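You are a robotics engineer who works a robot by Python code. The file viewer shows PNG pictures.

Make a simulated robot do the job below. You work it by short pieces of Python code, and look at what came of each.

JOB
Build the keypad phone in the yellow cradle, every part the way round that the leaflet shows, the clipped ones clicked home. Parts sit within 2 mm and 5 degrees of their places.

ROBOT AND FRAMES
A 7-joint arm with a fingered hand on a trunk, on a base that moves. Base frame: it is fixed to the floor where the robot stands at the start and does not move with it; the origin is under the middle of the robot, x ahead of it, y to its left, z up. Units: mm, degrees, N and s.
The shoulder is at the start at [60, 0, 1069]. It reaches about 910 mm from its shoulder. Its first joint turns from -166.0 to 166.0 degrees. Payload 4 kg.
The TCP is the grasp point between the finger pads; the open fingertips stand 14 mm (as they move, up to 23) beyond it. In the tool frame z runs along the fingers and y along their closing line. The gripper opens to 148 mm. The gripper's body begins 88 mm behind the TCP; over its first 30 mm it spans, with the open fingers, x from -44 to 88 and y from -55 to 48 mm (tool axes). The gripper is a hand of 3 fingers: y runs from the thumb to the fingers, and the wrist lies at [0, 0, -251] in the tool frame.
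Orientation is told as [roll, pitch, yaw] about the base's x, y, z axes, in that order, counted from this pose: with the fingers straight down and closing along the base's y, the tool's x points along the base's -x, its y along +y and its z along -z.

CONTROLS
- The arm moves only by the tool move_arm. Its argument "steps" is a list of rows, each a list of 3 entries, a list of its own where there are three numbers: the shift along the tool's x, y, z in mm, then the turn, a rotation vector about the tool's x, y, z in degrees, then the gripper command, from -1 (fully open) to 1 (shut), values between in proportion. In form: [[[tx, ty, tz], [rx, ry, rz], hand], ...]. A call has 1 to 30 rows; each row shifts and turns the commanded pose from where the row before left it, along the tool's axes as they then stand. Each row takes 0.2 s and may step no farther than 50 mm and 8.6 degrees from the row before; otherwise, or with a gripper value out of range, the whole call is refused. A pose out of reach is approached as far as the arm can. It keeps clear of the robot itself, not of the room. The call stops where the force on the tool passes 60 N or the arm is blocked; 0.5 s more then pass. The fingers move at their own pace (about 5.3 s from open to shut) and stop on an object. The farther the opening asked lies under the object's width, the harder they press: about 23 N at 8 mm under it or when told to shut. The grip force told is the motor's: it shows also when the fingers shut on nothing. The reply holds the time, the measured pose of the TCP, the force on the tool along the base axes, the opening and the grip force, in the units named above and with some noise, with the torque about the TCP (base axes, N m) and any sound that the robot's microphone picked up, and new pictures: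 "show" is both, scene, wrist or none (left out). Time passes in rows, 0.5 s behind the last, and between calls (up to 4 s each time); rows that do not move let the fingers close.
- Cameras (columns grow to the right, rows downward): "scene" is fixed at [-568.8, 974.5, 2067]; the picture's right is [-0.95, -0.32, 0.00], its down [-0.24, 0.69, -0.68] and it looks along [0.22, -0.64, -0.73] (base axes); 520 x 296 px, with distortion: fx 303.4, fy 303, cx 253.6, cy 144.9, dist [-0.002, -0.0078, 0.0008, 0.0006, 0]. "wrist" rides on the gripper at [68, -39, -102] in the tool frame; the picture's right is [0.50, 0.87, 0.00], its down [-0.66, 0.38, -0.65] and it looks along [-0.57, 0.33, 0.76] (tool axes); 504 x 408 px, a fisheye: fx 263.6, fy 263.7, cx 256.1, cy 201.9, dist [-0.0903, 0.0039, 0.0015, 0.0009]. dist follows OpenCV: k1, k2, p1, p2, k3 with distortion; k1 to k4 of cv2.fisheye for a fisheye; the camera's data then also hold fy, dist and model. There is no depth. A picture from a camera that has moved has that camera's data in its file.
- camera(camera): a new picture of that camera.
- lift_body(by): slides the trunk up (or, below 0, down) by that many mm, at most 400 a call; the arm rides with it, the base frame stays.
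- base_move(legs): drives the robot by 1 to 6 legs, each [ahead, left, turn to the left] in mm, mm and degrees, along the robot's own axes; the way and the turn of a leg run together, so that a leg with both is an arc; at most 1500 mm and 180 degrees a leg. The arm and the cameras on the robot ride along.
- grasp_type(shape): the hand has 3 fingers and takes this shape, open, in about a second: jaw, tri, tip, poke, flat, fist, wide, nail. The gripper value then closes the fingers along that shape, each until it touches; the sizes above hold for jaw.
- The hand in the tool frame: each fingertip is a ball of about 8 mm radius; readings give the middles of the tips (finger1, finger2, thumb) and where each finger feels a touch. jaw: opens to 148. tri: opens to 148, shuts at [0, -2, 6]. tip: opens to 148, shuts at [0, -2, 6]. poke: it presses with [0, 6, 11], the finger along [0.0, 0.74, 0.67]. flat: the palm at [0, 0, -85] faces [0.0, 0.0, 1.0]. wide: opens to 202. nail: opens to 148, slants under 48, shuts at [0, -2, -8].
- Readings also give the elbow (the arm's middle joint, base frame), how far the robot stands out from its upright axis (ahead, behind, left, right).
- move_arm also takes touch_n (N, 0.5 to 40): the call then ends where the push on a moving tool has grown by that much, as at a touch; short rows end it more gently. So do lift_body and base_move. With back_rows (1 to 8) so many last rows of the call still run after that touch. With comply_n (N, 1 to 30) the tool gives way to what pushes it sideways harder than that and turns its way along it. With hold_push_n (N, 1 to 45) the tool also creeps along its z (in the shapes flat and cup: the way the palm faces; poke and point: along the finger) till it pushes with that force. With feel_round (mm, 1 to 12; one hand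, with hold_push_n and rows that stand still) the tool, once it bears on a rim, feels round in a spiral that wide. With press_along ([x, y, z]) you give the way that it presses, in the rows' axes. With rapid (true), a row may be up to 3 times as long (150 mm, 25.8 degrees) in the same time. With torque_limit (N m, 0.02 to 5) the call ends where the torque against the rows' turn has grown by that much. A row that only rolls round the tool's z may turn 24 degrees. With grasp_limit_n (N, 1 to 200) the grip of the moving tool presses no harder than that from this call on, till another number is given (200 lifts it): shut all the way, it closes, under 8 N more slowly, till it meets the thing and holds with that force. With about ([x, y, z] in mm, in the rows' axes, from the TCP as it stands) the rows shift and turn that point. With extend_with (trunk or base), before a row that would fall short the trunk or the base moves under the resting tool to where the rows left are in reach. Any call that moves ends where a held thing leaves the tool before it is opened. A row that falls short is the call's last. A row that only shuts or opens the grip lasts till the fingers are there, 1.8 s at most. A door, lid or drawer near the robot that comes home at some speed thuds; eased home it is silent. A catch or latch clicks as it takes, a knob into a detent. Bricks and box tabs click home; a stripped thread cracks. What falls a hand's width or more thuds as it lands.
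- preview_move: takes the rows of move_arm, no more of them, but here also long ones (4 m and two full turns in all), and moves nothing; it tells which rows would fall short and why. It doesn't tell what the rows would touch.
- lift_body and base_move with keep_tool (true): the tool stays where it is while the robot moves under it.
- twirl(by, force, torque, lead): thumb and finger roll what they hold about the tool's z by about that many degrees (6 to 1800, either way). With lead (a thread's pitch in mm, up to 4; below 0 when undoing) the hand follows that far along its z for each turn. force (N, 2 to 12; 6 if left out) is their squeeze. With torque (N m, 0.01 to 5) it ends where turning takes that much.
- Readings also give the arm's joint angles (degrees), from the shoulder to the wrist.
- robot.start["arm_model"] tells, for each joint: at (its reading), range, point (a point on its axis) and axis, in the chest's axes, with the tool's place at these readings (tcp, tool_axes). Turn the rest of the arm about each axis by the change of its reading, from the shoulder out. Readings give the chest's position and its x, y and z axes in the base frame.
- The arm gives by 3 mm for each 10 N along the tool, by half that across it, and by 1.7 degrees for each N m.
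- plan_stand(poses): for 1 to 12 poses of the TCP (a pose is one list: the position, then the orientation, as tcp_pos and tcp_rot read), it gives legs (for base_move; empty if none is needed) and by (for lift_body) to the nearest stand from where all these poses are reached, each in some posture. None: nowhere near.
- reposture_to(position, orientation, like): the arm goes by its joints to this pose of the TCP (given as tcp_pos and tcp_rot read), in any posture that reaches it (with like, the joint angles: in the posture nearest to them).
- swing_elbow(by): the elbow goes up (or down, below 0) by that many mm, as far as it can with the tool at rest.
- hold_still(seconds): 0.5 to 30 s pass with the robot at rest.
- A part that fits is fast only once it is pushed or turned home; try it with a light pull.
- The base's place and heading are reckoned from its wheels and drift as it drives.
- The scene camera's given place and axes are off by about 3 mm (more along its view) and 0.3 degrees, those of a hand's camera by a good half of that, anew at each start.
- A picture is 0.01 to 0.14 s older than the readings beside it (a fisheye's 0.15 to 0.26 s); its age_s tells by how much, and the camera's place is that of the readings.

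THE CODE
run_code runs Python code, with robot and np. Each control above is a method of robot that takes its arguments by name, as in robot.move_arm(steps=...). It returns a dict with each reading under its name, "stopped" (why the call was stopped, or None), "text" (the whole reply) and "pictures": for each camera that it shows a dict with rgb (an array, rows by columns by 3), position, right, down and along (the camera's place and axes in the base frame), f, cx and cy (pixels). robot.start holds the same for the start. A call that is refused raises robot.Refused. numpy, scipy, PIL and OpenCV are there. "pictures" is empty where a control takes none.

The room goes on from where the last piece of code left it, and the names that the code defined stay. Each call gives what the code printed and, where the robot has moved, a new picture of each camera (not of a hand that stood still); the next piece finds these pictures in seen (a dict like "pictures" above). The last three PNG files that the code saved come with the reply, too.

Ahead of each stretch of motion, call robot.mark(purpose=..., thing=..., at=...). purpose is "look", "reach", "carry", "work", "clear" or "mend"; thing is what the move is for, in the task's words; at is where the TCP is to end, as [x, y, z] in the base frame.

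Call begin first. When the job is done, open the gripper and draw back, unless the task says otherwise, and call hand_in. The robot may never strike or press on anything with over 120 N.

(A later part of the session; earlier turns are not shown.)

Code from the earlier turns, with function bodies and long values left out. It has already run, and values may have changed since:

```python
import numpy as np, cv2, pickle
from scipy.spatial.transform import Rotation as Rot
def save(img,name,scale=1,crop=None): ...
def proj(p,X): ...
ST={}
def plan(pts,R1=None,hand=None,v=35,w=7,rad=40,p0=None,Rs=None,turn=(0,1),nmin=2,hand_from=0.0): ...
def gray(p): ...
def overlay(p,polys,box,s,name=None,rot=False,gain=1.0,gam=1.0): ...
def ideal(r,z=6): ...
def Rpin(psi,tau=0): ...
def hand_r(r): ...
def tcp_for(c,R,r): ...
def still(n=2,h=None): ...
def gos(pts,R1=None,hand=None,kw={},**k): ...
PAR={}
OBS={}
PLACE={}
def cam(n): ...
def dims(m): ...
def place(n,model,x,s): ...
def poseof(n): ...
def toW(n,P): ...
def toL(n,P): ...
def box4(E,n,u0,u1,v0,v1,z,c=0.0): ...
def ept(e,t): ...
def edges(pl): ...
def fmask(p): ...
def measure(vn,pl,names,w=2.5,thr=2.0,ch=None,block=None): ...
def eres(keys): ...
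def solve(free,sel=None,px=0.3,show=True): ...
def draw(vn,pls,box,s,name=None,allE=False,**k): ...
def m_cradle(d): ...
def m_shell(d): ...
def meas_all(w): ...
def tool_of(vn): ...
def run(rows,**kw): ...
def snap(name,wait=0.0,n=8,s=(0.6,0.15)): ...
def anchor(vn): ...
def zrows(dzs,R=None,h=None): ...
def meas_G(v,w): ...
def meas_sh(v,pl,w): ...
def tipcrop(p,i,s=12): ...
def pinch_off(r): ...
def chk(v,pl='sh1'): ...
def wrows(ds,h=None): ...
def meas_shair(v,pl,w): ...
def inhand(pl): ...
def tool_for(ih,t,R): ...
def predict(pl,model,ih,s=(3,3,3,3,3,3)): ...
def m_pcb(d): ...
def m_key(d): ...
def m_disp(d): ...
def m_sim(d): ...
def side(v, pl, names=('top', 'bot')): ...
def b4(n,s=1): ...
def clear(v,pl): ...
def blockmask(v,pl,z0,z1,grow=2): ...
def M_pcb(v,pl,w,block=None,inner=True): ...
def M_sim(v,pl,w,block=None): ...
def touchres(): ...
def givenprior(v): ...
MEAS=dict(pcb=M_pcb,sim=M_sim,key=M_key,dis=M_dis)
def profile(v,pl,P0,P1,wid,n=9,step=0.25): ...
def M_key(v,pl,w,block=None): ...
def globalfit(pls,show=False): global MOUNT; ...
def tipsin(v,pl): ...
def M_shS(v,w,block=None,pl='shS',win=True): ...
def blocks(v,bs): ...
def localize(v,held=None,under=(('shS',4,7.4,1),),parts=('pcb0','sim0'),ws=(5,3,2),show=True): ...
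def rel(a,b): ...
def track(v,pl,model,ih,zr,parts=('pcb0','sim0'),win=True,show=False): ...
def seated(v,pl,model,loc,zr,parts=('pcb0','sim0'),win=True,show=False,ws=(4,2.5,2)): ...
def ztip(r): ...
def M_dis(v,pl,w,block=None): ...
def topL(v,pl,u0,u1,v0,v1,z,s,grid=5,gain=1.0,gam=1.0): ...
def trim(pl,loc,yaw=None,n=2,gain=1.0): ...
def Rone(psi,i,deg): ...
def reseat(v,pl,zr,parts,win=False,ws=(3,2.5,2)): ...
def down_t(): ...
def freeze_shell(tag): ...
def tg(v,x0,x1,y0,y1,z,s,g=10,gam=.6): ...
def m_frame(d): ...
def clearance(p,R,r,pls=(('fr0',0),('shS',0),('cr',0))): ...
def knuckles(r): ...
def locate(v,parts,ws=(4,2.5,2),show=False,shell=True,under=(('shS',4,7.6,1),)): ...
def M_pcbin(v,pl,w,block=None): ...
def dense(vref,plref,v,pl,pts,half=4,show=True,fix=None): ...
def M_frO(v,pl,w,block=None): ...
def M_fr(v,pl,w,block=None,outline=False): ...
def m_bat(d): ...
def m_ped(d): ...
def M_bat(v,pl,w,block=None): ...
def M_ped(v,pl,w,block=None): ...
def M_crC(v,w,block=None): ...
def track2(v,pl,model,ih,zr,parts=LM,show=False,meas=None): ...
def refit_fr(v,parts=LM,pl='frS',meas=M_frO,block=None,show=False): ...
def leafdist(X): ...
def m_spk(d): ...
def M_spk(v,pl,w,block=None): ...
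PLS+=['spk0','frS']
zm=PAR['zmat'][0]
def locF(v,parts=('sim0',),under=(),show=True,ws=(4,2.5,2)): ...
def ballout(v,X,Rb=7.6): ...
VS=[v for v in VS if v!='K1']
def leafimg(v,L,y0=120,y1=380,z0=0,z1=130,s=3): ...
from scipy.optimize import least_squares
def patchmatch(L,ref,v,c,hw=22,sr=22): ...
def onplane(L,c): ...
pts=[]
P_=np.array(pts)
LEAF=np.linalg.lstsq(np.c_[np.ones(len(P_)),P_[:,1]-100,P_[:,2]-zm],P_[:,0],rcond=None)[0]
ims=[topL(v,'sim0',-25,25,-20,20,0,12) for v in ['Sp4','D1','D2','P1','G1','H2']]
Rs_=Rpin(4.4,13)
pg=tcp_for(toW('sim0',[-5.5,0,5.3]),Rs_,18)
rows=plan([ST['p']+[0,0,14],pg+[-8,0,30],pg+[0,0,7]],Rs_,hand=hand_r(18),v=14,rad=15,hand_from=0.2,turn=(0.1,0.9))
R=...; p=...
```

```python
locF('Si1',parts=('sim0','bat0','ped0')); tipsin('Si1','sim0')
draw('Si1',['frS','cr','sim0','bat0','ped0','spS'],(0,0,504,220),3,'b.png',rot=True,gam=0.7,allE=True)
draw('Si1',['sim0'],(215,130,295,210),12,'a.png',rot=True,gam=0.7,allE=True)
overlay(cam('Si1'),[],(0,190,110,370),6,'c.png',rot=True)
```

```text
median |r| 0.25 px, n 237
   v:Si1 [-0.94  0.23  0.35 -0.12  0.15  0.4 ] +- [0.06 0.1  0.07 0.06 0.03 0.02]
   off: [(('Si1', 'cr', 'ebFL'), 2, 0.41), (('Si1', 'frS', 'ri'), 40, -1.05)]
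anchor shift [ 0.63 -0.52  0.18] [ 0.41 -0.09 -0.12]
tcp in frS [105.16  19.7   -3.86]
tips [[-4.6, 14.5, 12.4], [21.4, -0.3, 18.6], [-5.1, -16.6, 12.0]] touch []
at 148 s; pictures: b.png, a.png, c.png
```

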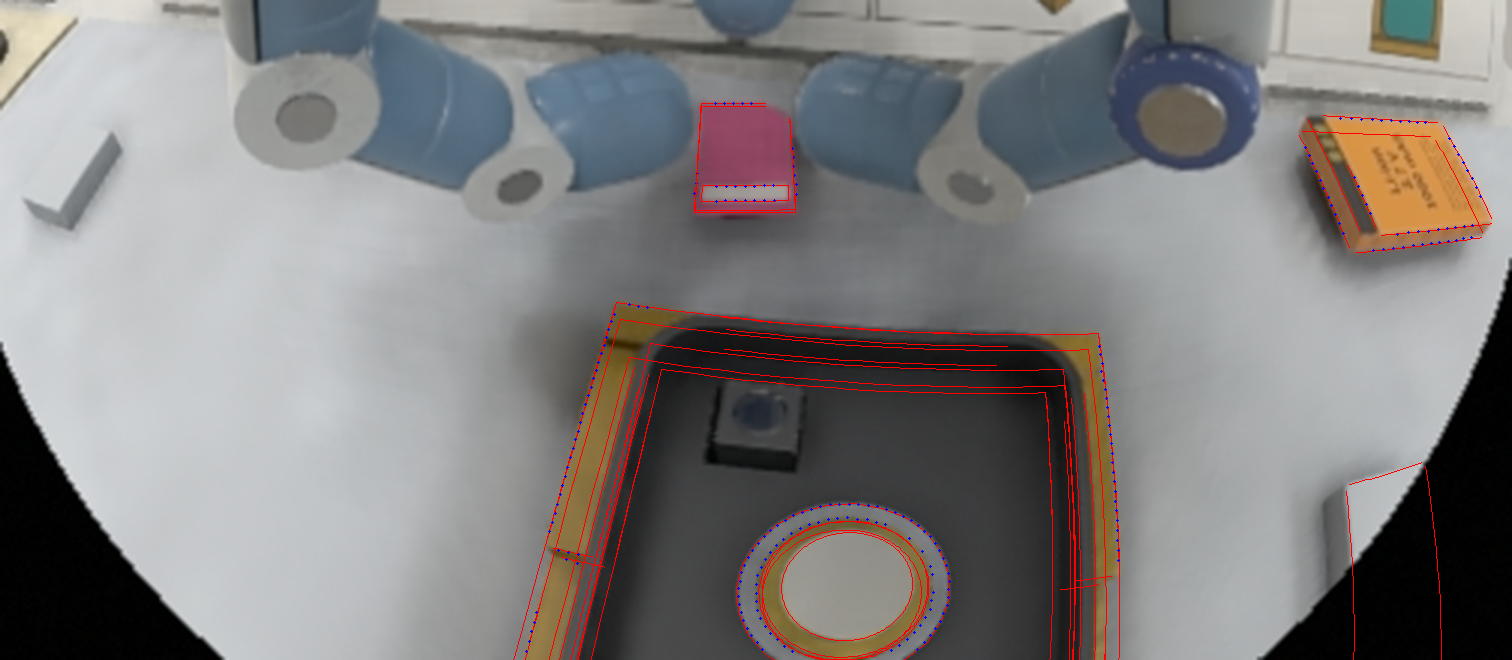

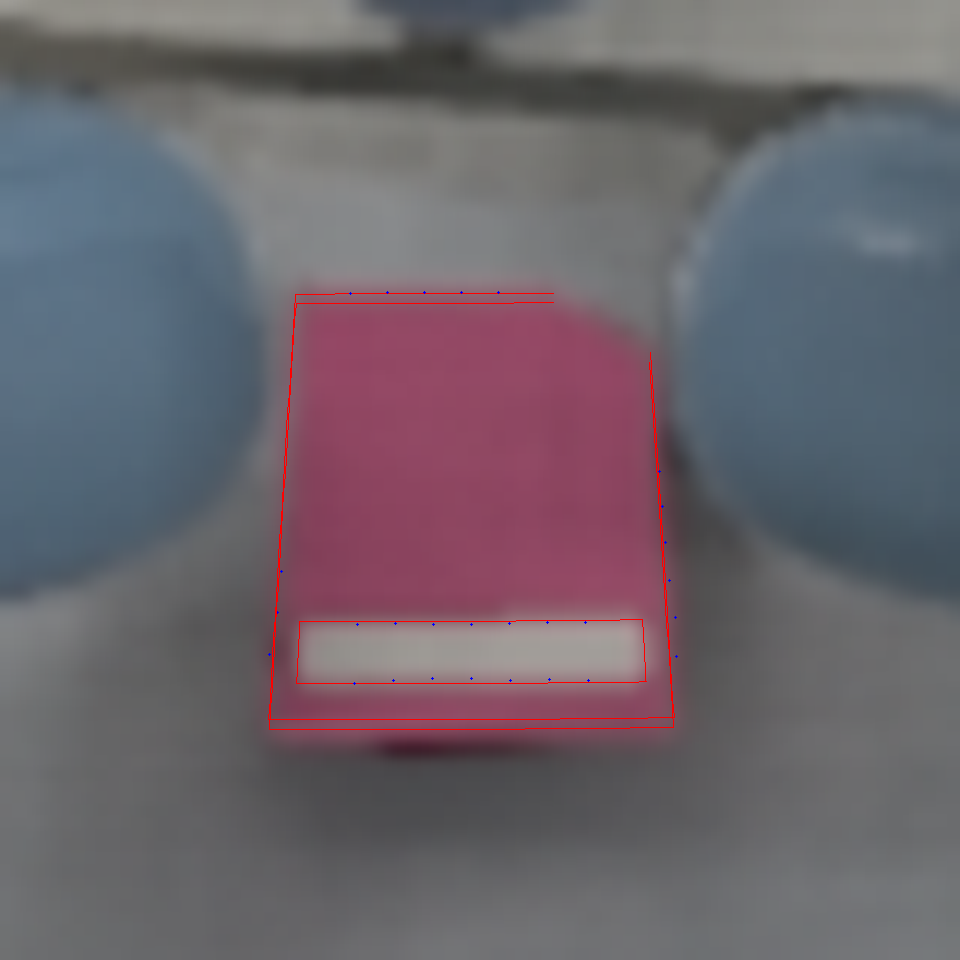

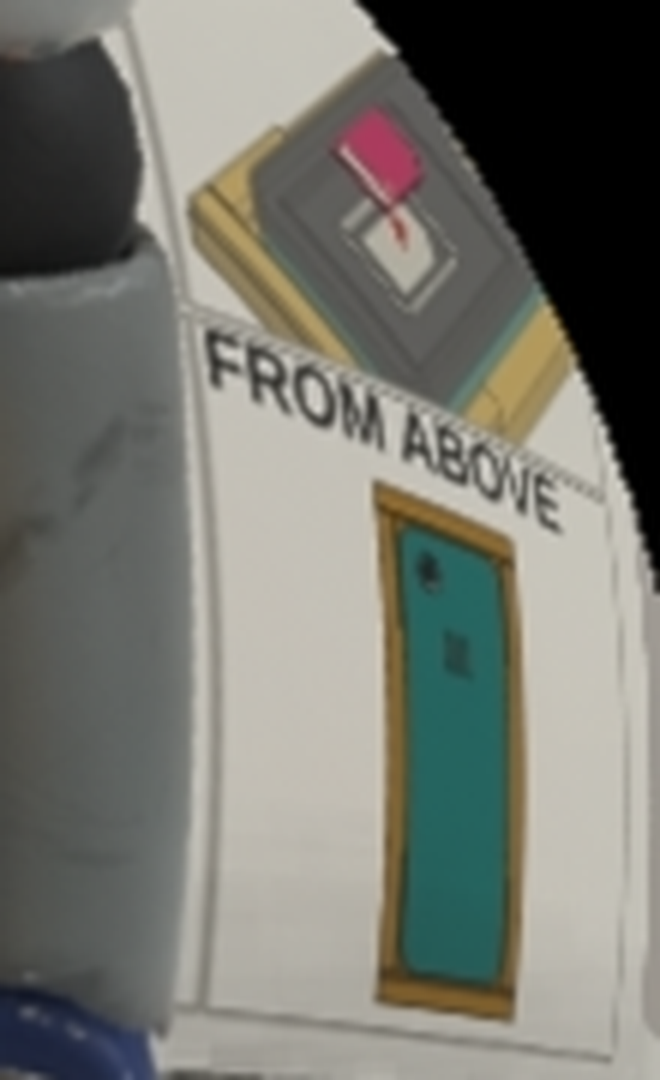

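```python
print(VS,PLS)
bak={k:np.array(v).copy() for k,v in PAR.items()}
vv=sorted({k[0] for k in OBS if k[1]=='sim0'}); print(vv)
solve(['p:sim0'],lambda k:k[1]=='sim0' and k[0] in ('H2','G1','Si1','Sp4','Sp3','K1','D1','D2','F9','P5','C1'))
print(PAR['p:sim0'],PAR['p:ped0'],PAR['p:bat0'],dims('bat')); tipsin('Si1','sim0')
```

```text
['H2', 'G1', 'G2', 'G5', 'G8', 'G9', 'G10', 'G11', 'C1', 'C2', 'K3', 'K5', 'D1', 'D3', 'D4', 'P1', 'D9', 'D7', 'F1', 'P6', 'P5', 'F3', 'S1', 'F9'] ['cr', 'sh0', 'sh2', 'sh5', 'shC', 'pcb0', 'key0', 'dis0', 'sim0', 'shS', 'key2', 'keyS', 'dis2', 'dis3', 'shSa', 'fr0', 'keyS2', 'shSb', 'bat0', 'ped0', 'fr2', 'shSc', 'spk0', 'frS']
['C1', 'C2', 'D1', 'D2', 'D3', 'D4', 'D5', 'D6', 'D7', 'D8', 'D9', 'F3', 'F4', 'F5', 'F6', 'F7', 'F8', 'F9', 'G1', 'G10', 'G11', 'G2', 'G5', 'G8', 'G9', 'H2', 'K1', 'K3', 'K4', 'K5', 'P3', 'P4', 'P5', 'P6', 'Si1', 'Sp2', 'Sp3', 'Sp4', 'Sp5']
median |r| 0.14 px, n 207
   p:sim0 [577.36 249.41   7.86   4.34  -0.    -0.  ] +- [0.03 0.03 0.03 0.26 0.   0.  ]
   off: [(('D2', 'sim0', 'top+u'), 2, -0.67), (('D2', 'sim0', 'wh+u'), 2, -0.43), (('D2', 'sim0', 'wh-u'), 2, -0.44), (('P5', 'sim0', 'wh-u'), 4, 0.75), (('F9', 'sim0', 'wh-u'), 3, 0.42), (('Sp3', 'sim0', 'wh-u'), 3, 0.5), (('Sp4', 'sim0', 'wh-u'), 2, 0.61)]
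[577.36378314 249.41017301   7.85731115   4.34117106  -0.00000658  -0.00000362] [466.55510617 151.48855195   6.66979462  -6.5354508   -0.00000493   0.00000403] [566.93229627 110.42020173  11.81364436  86.32620908  -0.0000154    0.00000105] {'A': np.float64(26.379272140514523), 'B': np.float64(17.094588686970074), 't': np.float64(4.3704318333176335), 's0': np.float64(20.95363088129975)}
tips [[-4.6, 14.5, 12.4], [21.3, -0.3, 18.6], [-5.1, -16.6, 12.0]] touch []
at 148 s; pictures: none, as the robot has not moved
```

```python
pg=tcp_for(toW('sim0',[-5.2,-0.45,5.2]),Rs_,18); print(pg-ST['p'])
run(plan([pg],Rs_,v=2.5,nmin=3)+still(2),touch_n=2.5)
snap('Si2'); locF('Si2',parts=('sim0','bat0')); tipsin('Si2','sim0')
draw('Si2',['sim0'],(215,130,295,210),12,'a.png',rot=True,gam=0.7,allE=True)
```

```text
[-0.28036253  0.08069467 -7.25774185]
stopped=None; time_s=149.9; tcp_pos=[581.3, 247.5, 810.4]; tcp_rot=[6.5, -10.7, -25.9]; wrist_force=[-0.6, -1.0, -0.3]; mean force=[0.11, -0.29, -0.16]; wrist_torque=[0.02, 0.0, -0.01]; width=19.5; grip_force=0.1; shape=nail; fingertips=[[15.1, 8.7, -8.1], [-15.4, 9.3, -8.3], [0.0, -18.5, -8.0]]; joint angles=[-25.0, 46.8, -34.5, 103.6, 52.3, 32.5, -106.9]; joints allow a turn about the tool's z of=[290.0, -160.0]
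est [582.82 249.38 811.54] [  6.58 -11.23 -26.25] reading-est [-1.52 -1.88 -1.14]
given-est cam [-0.4  -2.36  0.83]
median |r| 0.23 px, n 245
   v:Si2 [-1.02  0.24 -0.33  0.17  0.44  0.06] +- [0.06 0.09 0.06 0.05 0.04 0.02]
   off: [(('Si2', 'bat0', 'st-u'), 5, 0.41), (('Si2', 'cr', 'top+u'), 3, -0.35), (('Si2', 'frS', 'ri'), 50, -0.98)]
anchor shift [-0.37 -0.06  0.1 ] [0.3  0.2  0.32]
tcp in frS [104.51  19.69 -11.03]
tips [[-5.3, 14.5, 5.3], [20.8, -0.1, 11.3], [-5.6, -16.6, 4.9]] touch []
at 150 s; pictures: scene, wrist, a.png
```

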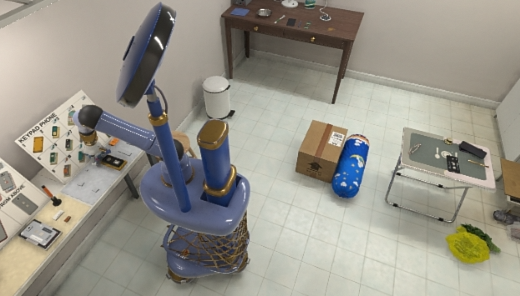

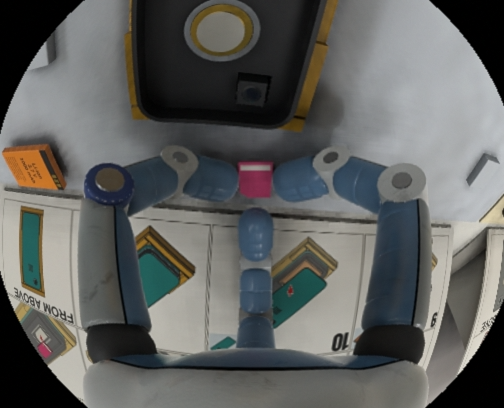

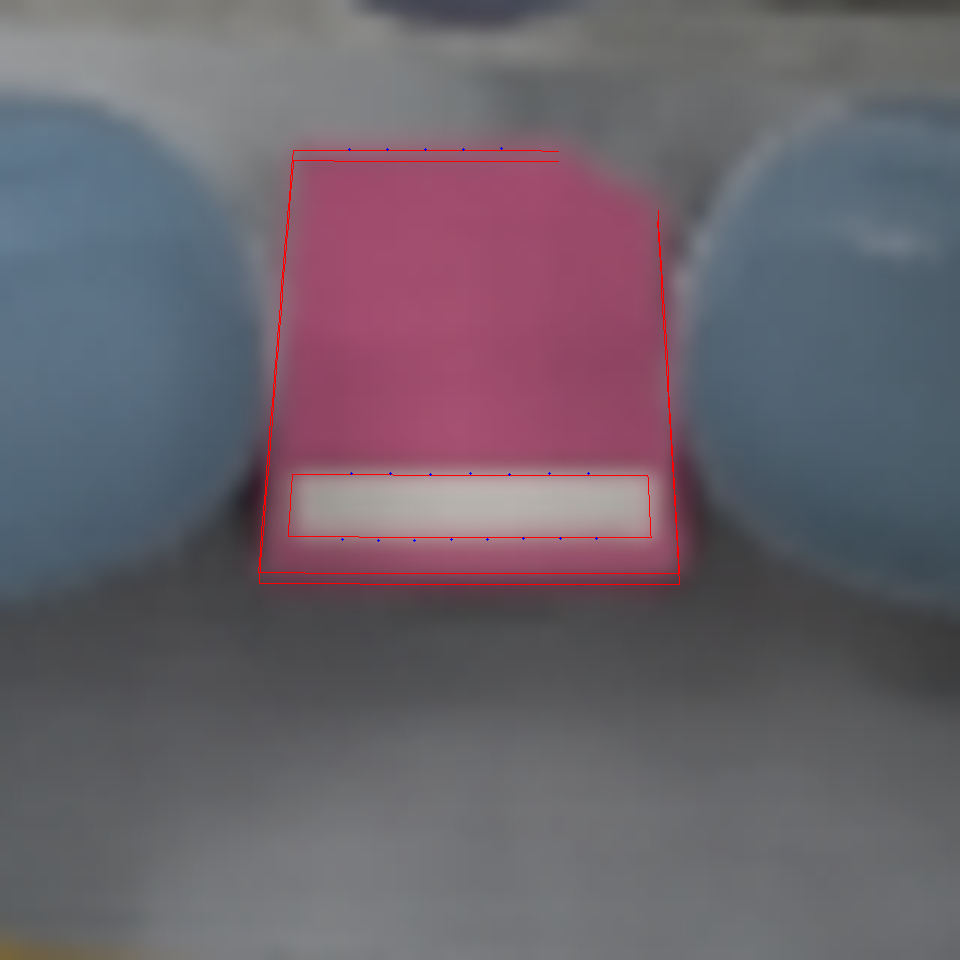

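```python
run(still(6,hand_r(12.0)),grasp_limit_n=3.2)
snap('Si3'); locF('Si3',parts=('bat0',)); tipsin('Si3','sim0')
draw('Si3',['sim0'],(215,130,295,210),12,'a.png',rot=True,gam=0.7,allE=True)
```

```text
stopped=None; time_s=151.7; tcp_pos=[581.1, 247.5, 810.8]; tcp_rot=[6.5, -10.7, -25.9]; wrist_force=[-0.6, -0.6, 1.2]; mean force=[-0.37, 0.0, 0.82]; wrist_torque=[0.02, 0.02, -0.01]; width=12.1; grip_force=3.0; shape=nail; fingertips=[[11.6, 6.7, -9.1], [-9.0, 6.2, -10.1], [-0.2, -13.0, -8.6]]; touch=[[8.9, 3.7, -1.6], None, [-0.1, -9.2, -1.9]]; joint angles=[-25.0, 46.8, -34.5, 103.6, 52.3, 32.5, -106.8]; joints allow a turn about the tool's z of=[290.0, -160.0]
est [582.45 249.33 811.63] [  6.77 -10.93 -25.96] reading-est [-1.35 -1.83 -0.83]
given-est cam [-0.56 -1.42  0.84]
median |r| 0.25 px, n 226
   v:Si3 [-0.16  0.18 -0.55 -0.05  0.07  0.03] +- [0.07 0.12 0.09 0.09 0.04 0.03]
   off: [(('Si3', 'bat0', 'st-u'), 5, 0.4), (('Si3', 'frS', 'ri'), 49, -0.9)]
anchor shift [-0.26 -0.02  0.56] [ 0.07 -0.05  0.04]
tcp in frS [104.26  19.65 -10.46]
tips [[-3.8, 11.0, 7.3], [13.2, 0.4, 12.1], [-3.2, -11.9, 6.7]] touch [[-1.3, 7.1, 0.1], None, [0.0, -8.5, 0.6]]
at 152 s; pictures: scene, wrist, a.png
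```

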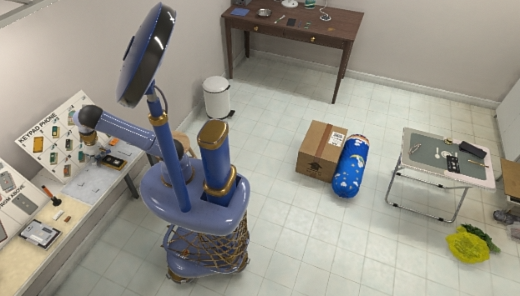

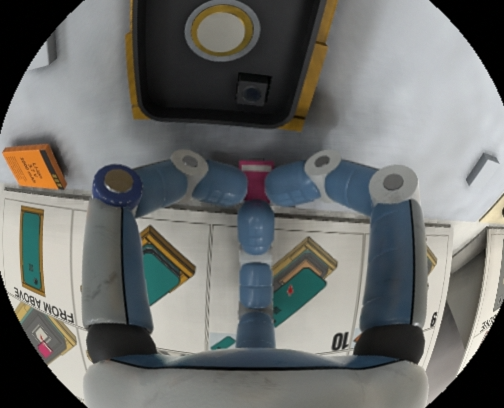

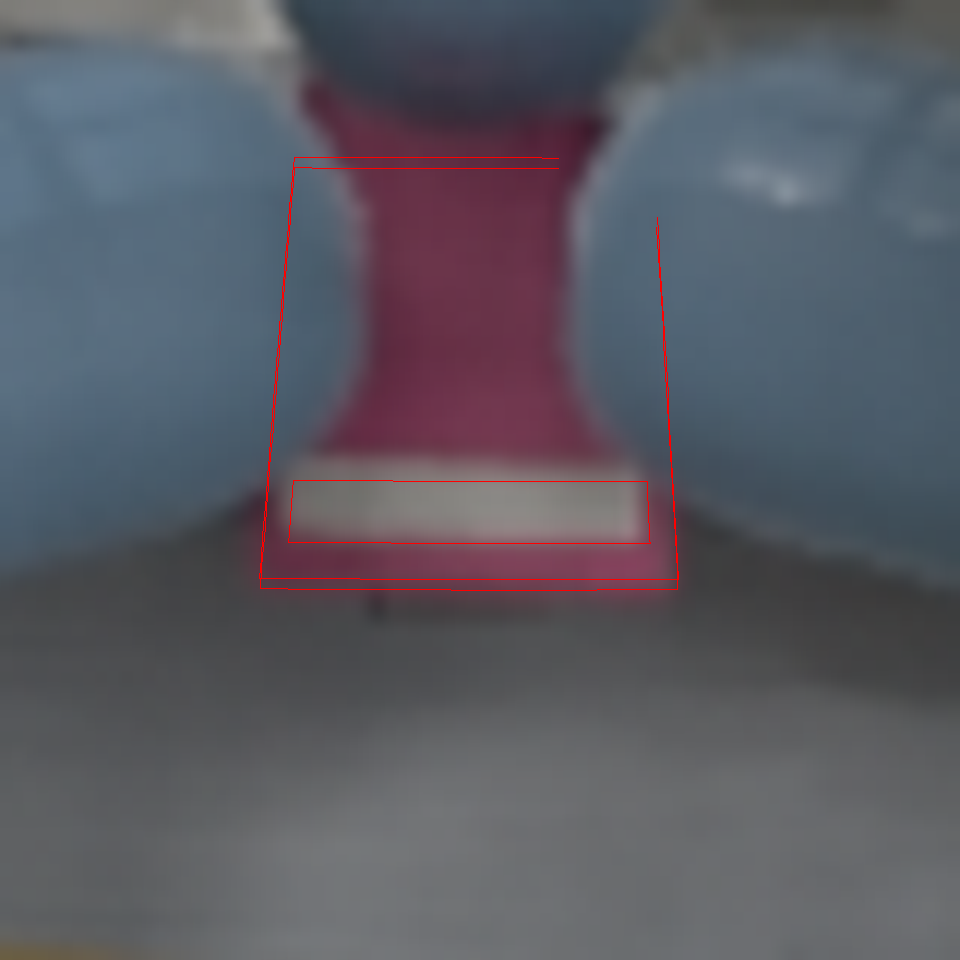

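```python
Rh=Rpin(-2.0,5); su=float(dims('fr')['su'])
ph=tcp_for(toW('frS',[su-3,0,1.5+8.5+6]),Rh,13.2)
robot.mark(purpose='carry',thing='SIM card',at=(ph-[0,0,6]).round(1).tolist())
run(zrows([3,6,8]))
tch=ST['r'].get('touch')
if tch and tch[0] and tch[2]:
    gos([ST['p']+[-3,0,18],ph+[10,0,16],ph],Rh,v=18,rad=14)
    snap('Si4'); locF('Si4',parts=()); tipsin('Si4','frS')
    draw('Si4',['frS'],(215,130,295,215),12,'a.png',rot=True,gam=0.7,allE=True)
```

```text
stopped=None; time_s=152.7; tcp_pos=[581.0, 247.4, 828.9]; tcp_rot=[6.6, -10.9, -25.8]; wrist_force=[0.8, -0.4, -0.7]; wrist_torque=[0.01, -0.02, 0.0]; width=11.6; grip_force=3.4; shape=nail; fingertips=[[10.3, 7.3, -8.3], [-9.0, 6.2, -10.1], [-0.2, -13.0, -8.6]]; touch=[[9.6, 4.4, -2.5], None, [0.9, -10.2, -2.1]]; joint angles=[-26.2, 44.9, -36.2, 103.7, 50.2, 34.2, -104.9]; joints allow a turn about the tool's z of=[290.0, -160.0]
est [582.19 249.31 829.2 ] [  6.85 -10.94 -25.94] reading-est [-1.19 -1.91 -0.3 ]
stopped=None; time_s=155.3; tcp_pos=[457.0, 235.4, 829.3]; tcp_rot=[1.9, -4.4, -32.3]; wrist_force=[0.2, 0.0, -0.4]; mean force=[0.36, 0.41, -0.03]; wrist_torque=[-0.03, 0.0, 0.01]; width=11.5; grip_force=3.2; shape=nail; fingertips=[[10.3, 7.3, -8.3], [-9.0, 6.2, -10.1], [-0.2, -13.0, -8.6]]; touch=[[8.5, 3.7, -1.6], None, [2.9, -9.8, -1.8]]; joint angles=[-34.2, 36.0, -42.7, 123.8, 47.4, 31.9, -101.1]; joints allow a turn about the tool's z of=[290.0, -170.0]
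est [457.53 237.27 831.11] [  2.5   -4.33 -32.09] reading-est [-0.53 -1.87 -1.81]
given-est cam [-0.09 -0.21 -1.38]
median |r| 0.15 px, n 100
   v:Si4 [ 0.22  0.    1.62 -0.03 -0.26  0.1 ] +- [0.23 0.21 0.12 0.1  0.09 0.09]
   off: [(('Si4', 'cr', 'top-u'), 21, 0.88), (('Si4', 'frS', 'so-u'), 12, -0.69), (('Si4', 'frS', 'so-v'), 4, 0.64)]
anchor shift [ 1.2  -0.39 -1.08] [-0.12 -0.03 -0.26]
tcp in frS [-18.23  -0.14   7.37]
tips [[-24.4, 11.2, 15.2], [-8.3, 1.0, 18.4], [-25.1, -11.6, 15.4]] touch [[-24.0, 7.2, 8.5], None, [-25.6, -7.3, 8.5]]
at 155 s; pictures: scene, wrist, a.png
```

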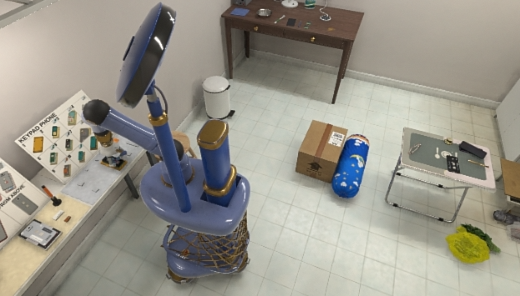

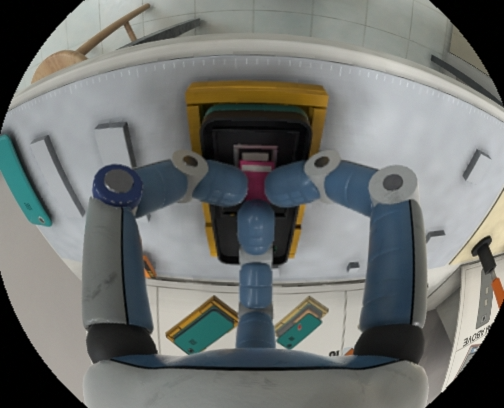

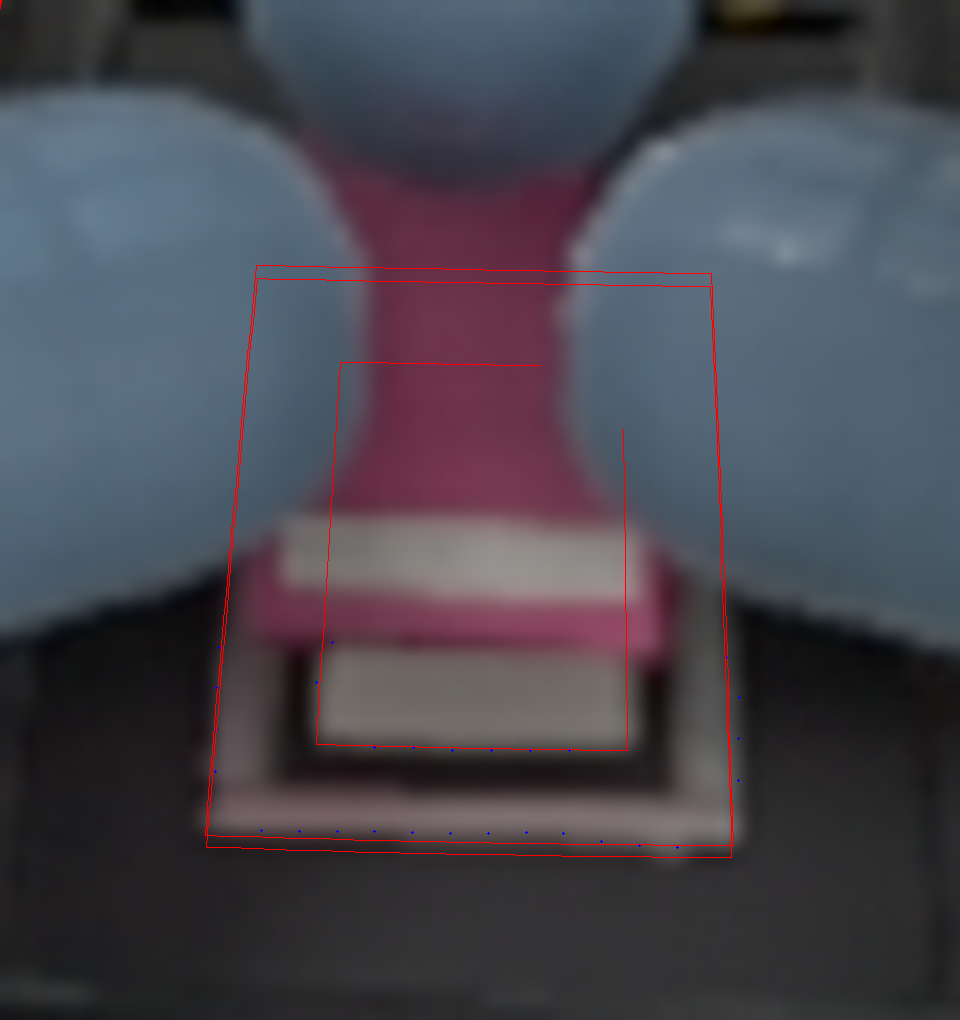

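```python
def pix(box,s,pts): return np.array([[box[2]-x/s-0.5,box[3]-y/s-0.5] for x,y in pts])
d=dims('sim')
Lp=np.array([[d['w1'],d['ww'],0],[d['w1'],-d['ww'],0],[d['w0'],-d['ww'],0],[d['w0'],d['ww'],0],[12.5,7.5,0],[8.7,-7.5,0]])
U=pix((215,130,295,210),12,[(285,458),(643,468),(643,541),(280,529),(298,76),(655,135)])
Wt=np.array([1,1,1,1,0.7,0.0])[:,None]
t0,R0s=poseof('sim0')
def resid(x):
    R=R0s@Rot.from_euler('ZYX',x[3:],degrees=True).as_matrix(); t=t0+R0s@x[:3]
    r=((proj(cam('Si3'),t+Lp@R.T)-U)*Wt).ravel()/0.3
    zc=toL('sim0',t+R@np.array([-10.5,0,0]))[2]
    return np.r_[r,zc/0.15,x[5]/1.0]
s=least_squares(resid,np.zeros(6)); print(s.x.round(2),s.fun.round(1))
x=s.x; R=R0s@Rot.from_euler('ZYX',x[3:],degrees=True).as_matrix(); t=t0+R0s@x[:3]
p,Rt=tool_of('Si3'); ihS=(Rt.T@(t-p),Rt.T@R); print(ihS[0])
def locF2(v,parts=('ped0',),under=(),show=True,ws=(3,2.5,2),drop=()):
    for w in ws:
        b0=blocks(v,list(under)+[('shS',4,15.1,1)]); b1=blocks(v,list(under)) if under else None
        for q in parts: MEAS[PLACE[q]](v,q,w,b0)
        M_crC(v,w,b0); M_fr(v,'frS',w,b1,outline=True)
        solve(['v:'+v],lambda k:k[0]==v and k[1] in tuple(parts)+('cr','frS') and k[1:] not in drop,show=show and w==ws[-1],px=0.3 if w<4 else 1.0)
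    anchor(v); print('tcp in frS',toL('frS',ST['p']).round(2))
predict('siH','sim',ihS)
locF2('Si4',under=(('siH',-0.8,0,1),),drop=(('cr','top-u'),('frS','so-u')))
predict('siH','sim',ihS); rel('siH','frS')
draw('Si4',['frS','siH'],(215,130,295,215),12,'a.png',rot=True,gam=0.7,allE=True)
draw('Si4',['frS','cr','ped0'],(80,70,350,280),5,'b.png',rot=True,gam=0.7)
```

```text
[ 0.26  0.02  1.83 -1.52 -9.88  0.51] [-0.6 -0.2  0.5  0.1  0.5  0.4 -0.3 -0.4 -0.3  0.1 -0.  -0.   0.2  0.5]
[ 3.71128915 -1.52728539 -2.98869429]
median |r| 0.14 px, n 166
   v:Si4 [ 0.59  0.06  1.61 -0.01 -0.39 -0.05] +- [0.15 0.2  0.09 0.09 0.06 0.04]
   off: [(('Si4', 'cr', 'top-u'), 21, 0.87), (('Si4', 'frS', 'so-u'), 12, -0.69), (('Si4', 'frS', 'so-v'), 4, 0.53)]
anchor shift [-0.    0.08  0.02] [-0.19  0.03  0.01]
tcp in frS [-18.24  -0.06   7.39]
siH in frS [-22.48   0.4   10.02] yaw,pitch,roll [-0.65 -2.03 -0.44]
at 155 s; pictures: a.png, b.png
```

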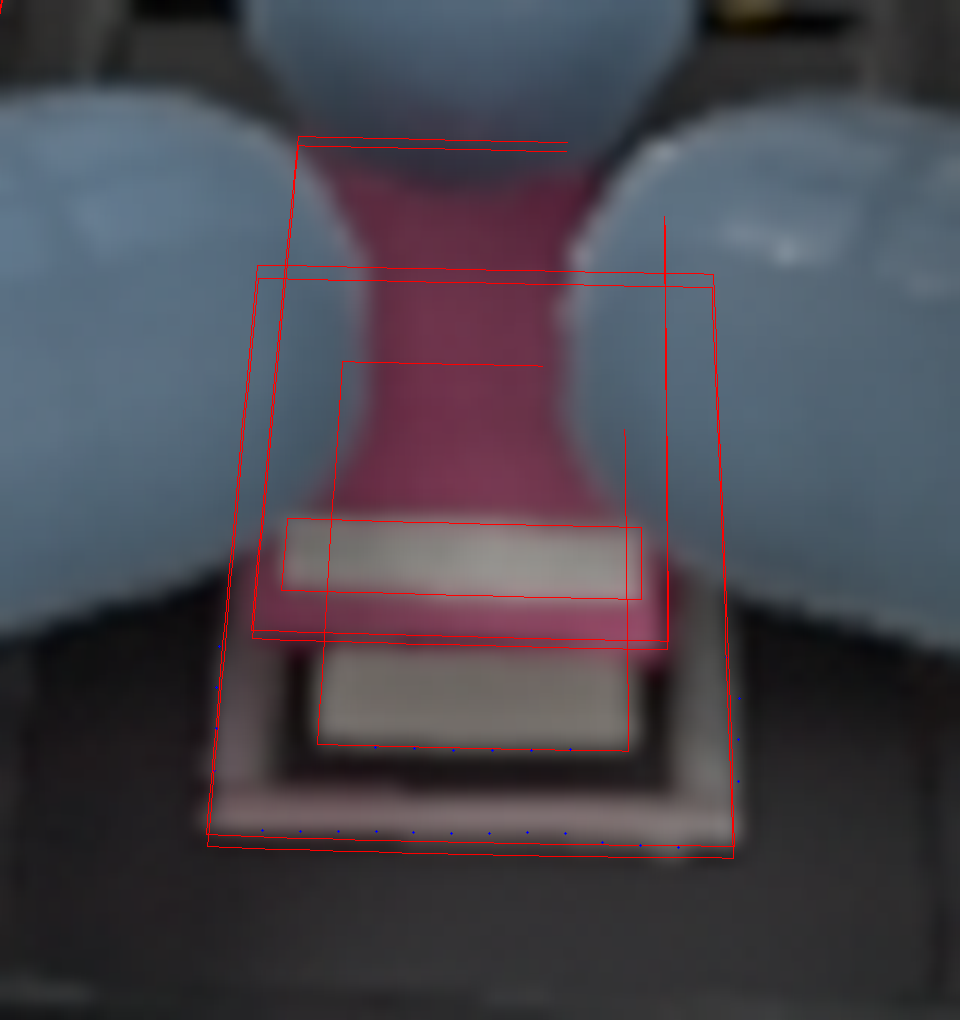

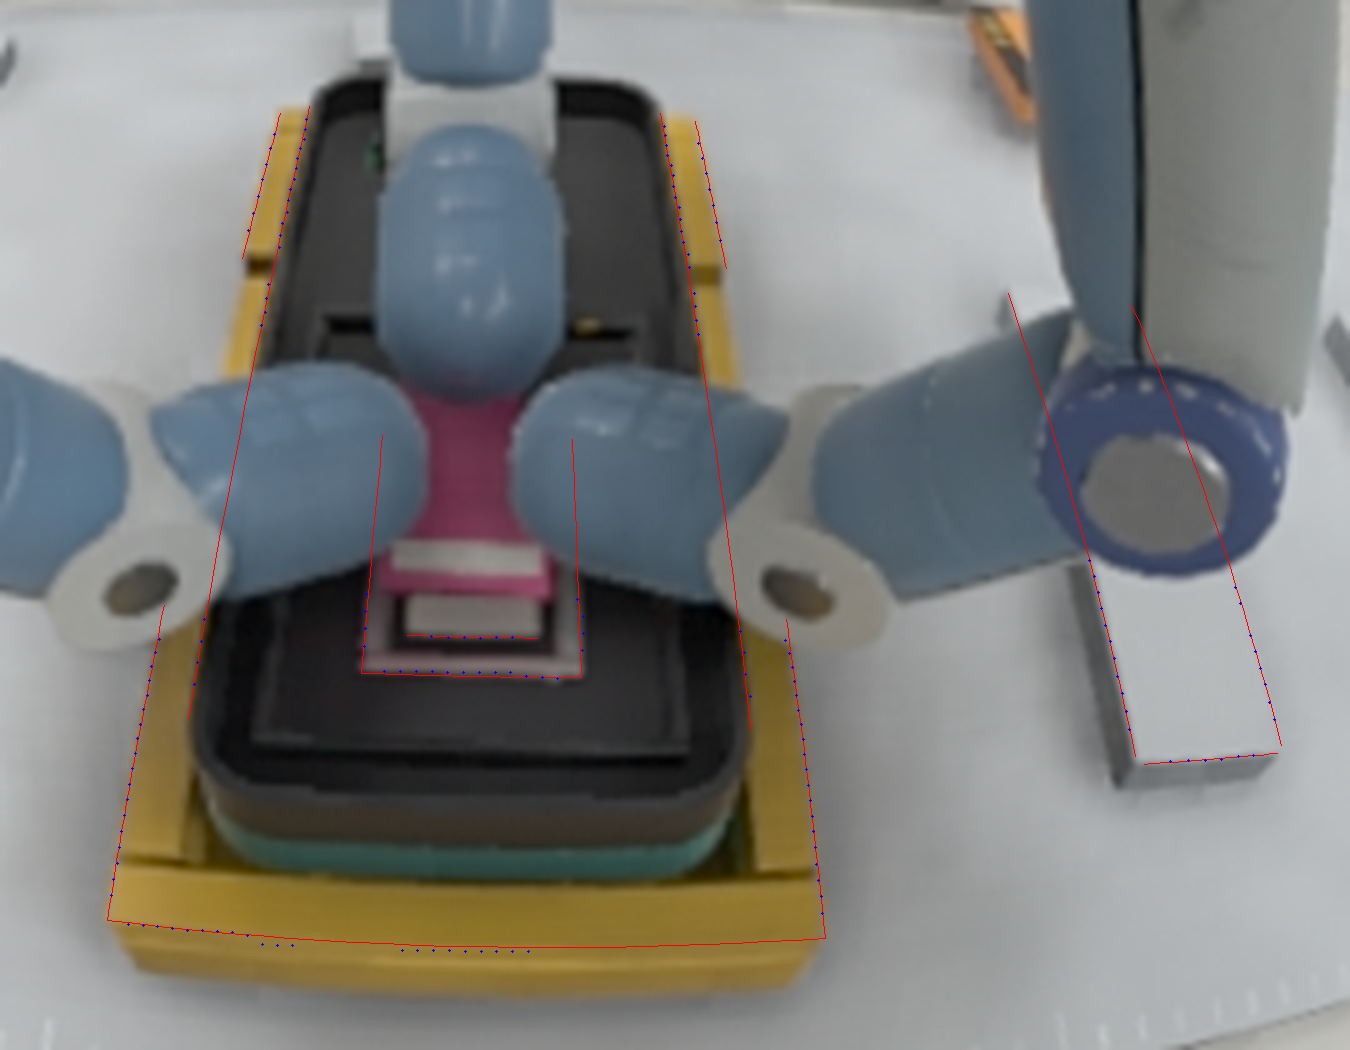

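```python
ray=ihS[0]-np.array([68,-39,-102.]); ray/=ray[2]; ihS=(ihS[0]+0.35*ray,ihS[1])
Rf=poseof('frS')[1]
pT,RT=tool_for(ihS,toW('frS',[su+0.3,-0.1,1.5+2.4+2.5]),Rf); print(pT-ST['p'])
run(plan([pT],RT,v=2.0,nmin=3)+still(2))
def lookS(v):
    predict('siH','sim',ihS)
    locF2(v,under=(('siH',-0.8,0,1),),drop=(('cr','top-u'),('frS','so-u')))
    predict('siH','sim',ihS); rel('siH','frS'); tipsin(v,'frS')
    draw(v,['frS','siH'],(215,130,295,215),12,'a.png',rot=True,gam=0.7,allE=True)
snap('Si5'); lookS('Si5')
```

```text
[-1.36141531 -0.35869362 -3.43493548]
stopped=None; time_s=156.6; tcp_pos=[455.0, 235.5, 826.5]; tcp_rot=[1.7, -2.8, -31.3]; wrist_force=[-0.5, 0.0, -0.4]; mean force=[0.18, -0.29, -0.02]; wrist_torque=[0.01, 0.03, 0.01]; width=11.5; grip_force=3.0; shape=nail; fingertips=[[10.3, 7.3, -8.3], [-9.0, 6.2, -10.1], [-0.2, -13.0, -8.6]]; touch=[[8.7, 3.9, -1.5], None, [2.1, -9.8, -2.6]]; joint angles=[-33.2, 36.7, -42.3, 122.7, 46.6, 34.0, -101.6]; joints allow a turn about the tool's z of=[290.0, -170.0]
est [457.37 236.6  826.62] [  1.67  -2.49 -31.63] reading-est [-2.37 -1.1  -0.12]
given-est cam [-1.47 -0.67  1.12]
median |r| 0.16 px, n 156
   v:Si5 [ 0.25  0.2  -1.19 -0.26  0.25 -0.22] +- [0.15 0.19 0.08 0.09 0.05 0.04]
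   off: []
anchor shift [-0.21  0.77  1.38] [ 0.02 -0.27  0.33]
tcp in frS [-19.84   0.25   5.33]
siH in frS [-23.71   0.63   7.76] yaw,pitch,roll [ 0.33 -0.26  0.03]
tips [[-26.0, 11.5, 13.4], [-9.6, 1.5, 16.0], [-26.2, -11.4, 13.5]] touch [[-25.8, 7.8, 6.5], None, [-26.4, -7.4, 7.5]]
at 157 s; pictures: scene, wrist, a.png
```

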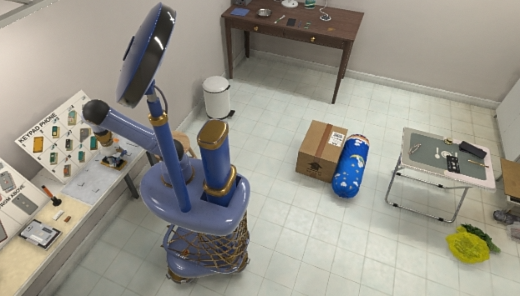

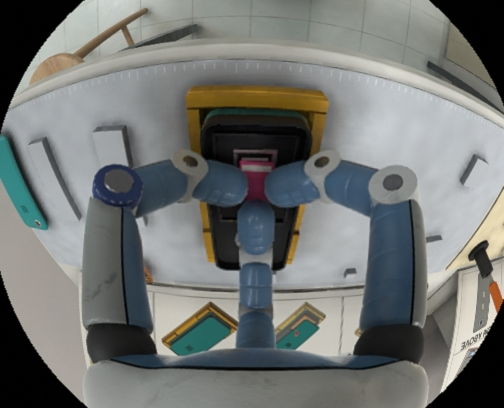

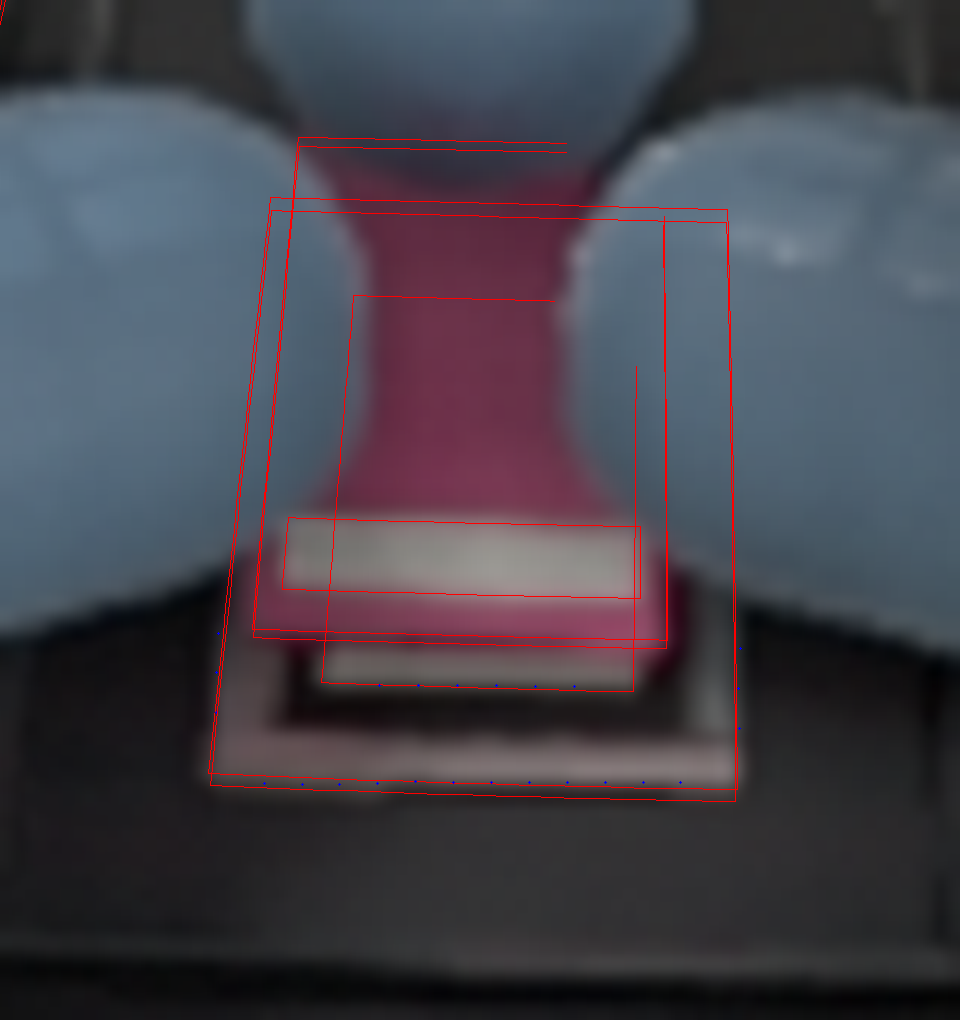

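```python
d=Rf@np.array([0.25,-0.6,0]); Rb=ST['R'].copy()
r=run(wrows([d+[0,0,-1.2],[0,0,-1.0],[0,0,-0.8],[0,0,-0.6],[0,0,-0.6],[0,0,-0.5],[0,0,-0.5],[0,0,-0.5],[0,0,-0.5]]),touch_n=1.8)
ST['R']=Rb
snap('Si6',s=(1.5,0.3)); lookS('Si6')
```

```text
(pose from readings)
stopped=stopped in row 4: the force on the tool changed by as much as was asked; the commanded pose now lies on the row's line, as far along as the tool got; time_s=157.9; tcp_pos=[455.6, 234.7, 824.8]; tcp_rot=[1.7, -2.8, -31.3]; wrist_force=[0.5, -1.0, 1.2]; wrist_torque=[-0.01, 0.06, 0.01]; width=11.5; grip_force=3.3; shape=nail; fingertips=[[10.3, 7.3, -8.3], [-9.0, 6.2, -10.1], [-0.2, -13.0, -8.6]]; touch=[[9.6, 4.2, -2.0], None, [2.1, -12.0, -2.0]]; joint angles=[-32.8, 37.0, -41.8, 122.8, 46.8, 33.7, -101.9]; joints allow a turn about the tool's z of=[290.0, -170.0]; stopped in row 4=the force on the tool changed by as much as was asked; the commanded pose now lies on the row's line, as far along as the tool got
est [457.76 236.57 826.29] [  1.82  -2.71 -31.31] reading-est [-2.16 -1.87 -1.49]
given-est cam [-0.6  -0.83 -0.47]
median |r| 0.12 px, n 168
   v:Si6 [ 0.04  0.07  1.18 -0.08 -0.07 -0.03] +- [0.17 0.23 0.09 0.11 0.06 0.05]
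   off: []
anchor shift [ 1.01 -0.14 -0.68] [-0.07 -0.08 -0.03]
tcp in frS [-18.17  -0.59   2.95]
siH in frS [-22.05  -0.21   5.37] yaw,pitch,roll [ 0.3  -0.35 -0.04]
tips [[-24.3, 10.6, 11.0], [-7.9, 0.6, 13.7], [-24.6, -12.2, 11.1]] touch [[-24.8, 7.6, 4.6], None, [-25.7, -10.2, 4.5]]
at 158 s; pictures: scene, wrist, a.png
```

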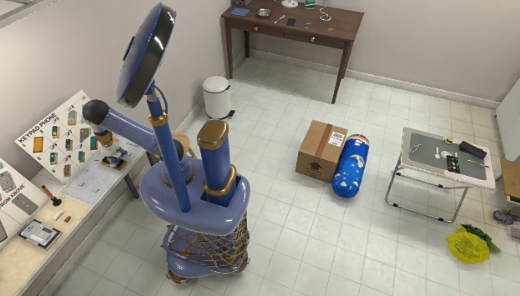

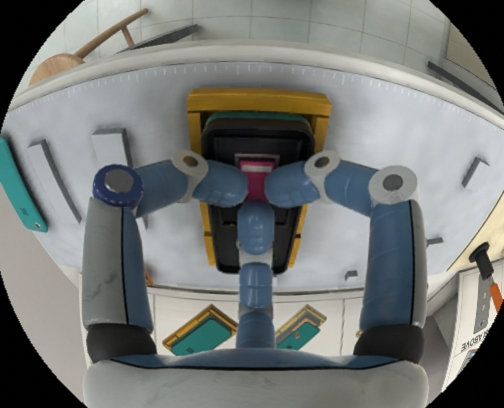

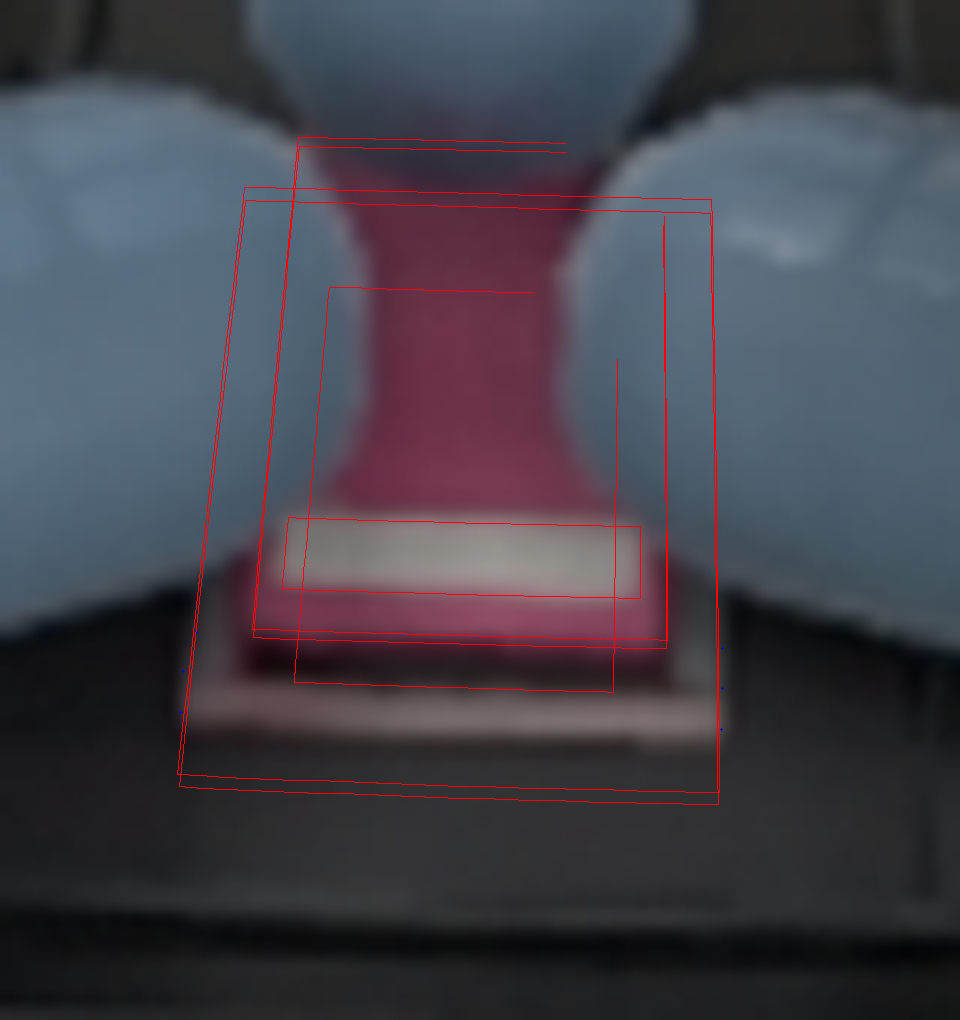

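```python
ST['p']=toW('frS',[-19.8,-0.55,1.7])
snap('Si6b',s=(1.5,0.3)); lookS('Si6b')
draw('Si6b',['frS','cr','ped0'],(80,70,350,280),5,'b.png',rot=True,gam=0.7)
```

```text
given-est cam [ 0.15 -0.99  1.58]
median |r| 0.12 px, n 148
   v:Si6b [-0.11  0.4  -1.23  0.    0.04  0.05] +- [0.17 0.23 0.08 0.11 0.06 0.04]
   off: [(('Si6b', 'cr', 'top-u'), 15, 0.82)]
anchor shift [-0.58 -0.01  1.16] [ 0.06  0.   -0.01]
tcp in frS [-20.37  -0.59   2.86]
siH in frS [-24.25  -0.21   5.28] yaw,pitch,roll [ 0.29 -0.34  0.02]
tips [[-26.5, 10.6, 10.9], [-10.1, 0.6, 13.6], [-26.8, -12.2, 11.0]] touch [[-27.0, 7.6, 4.5], None, [-27.9, -10.2, 4.4]]
at 158 s; pictures: a.png, b.png
```

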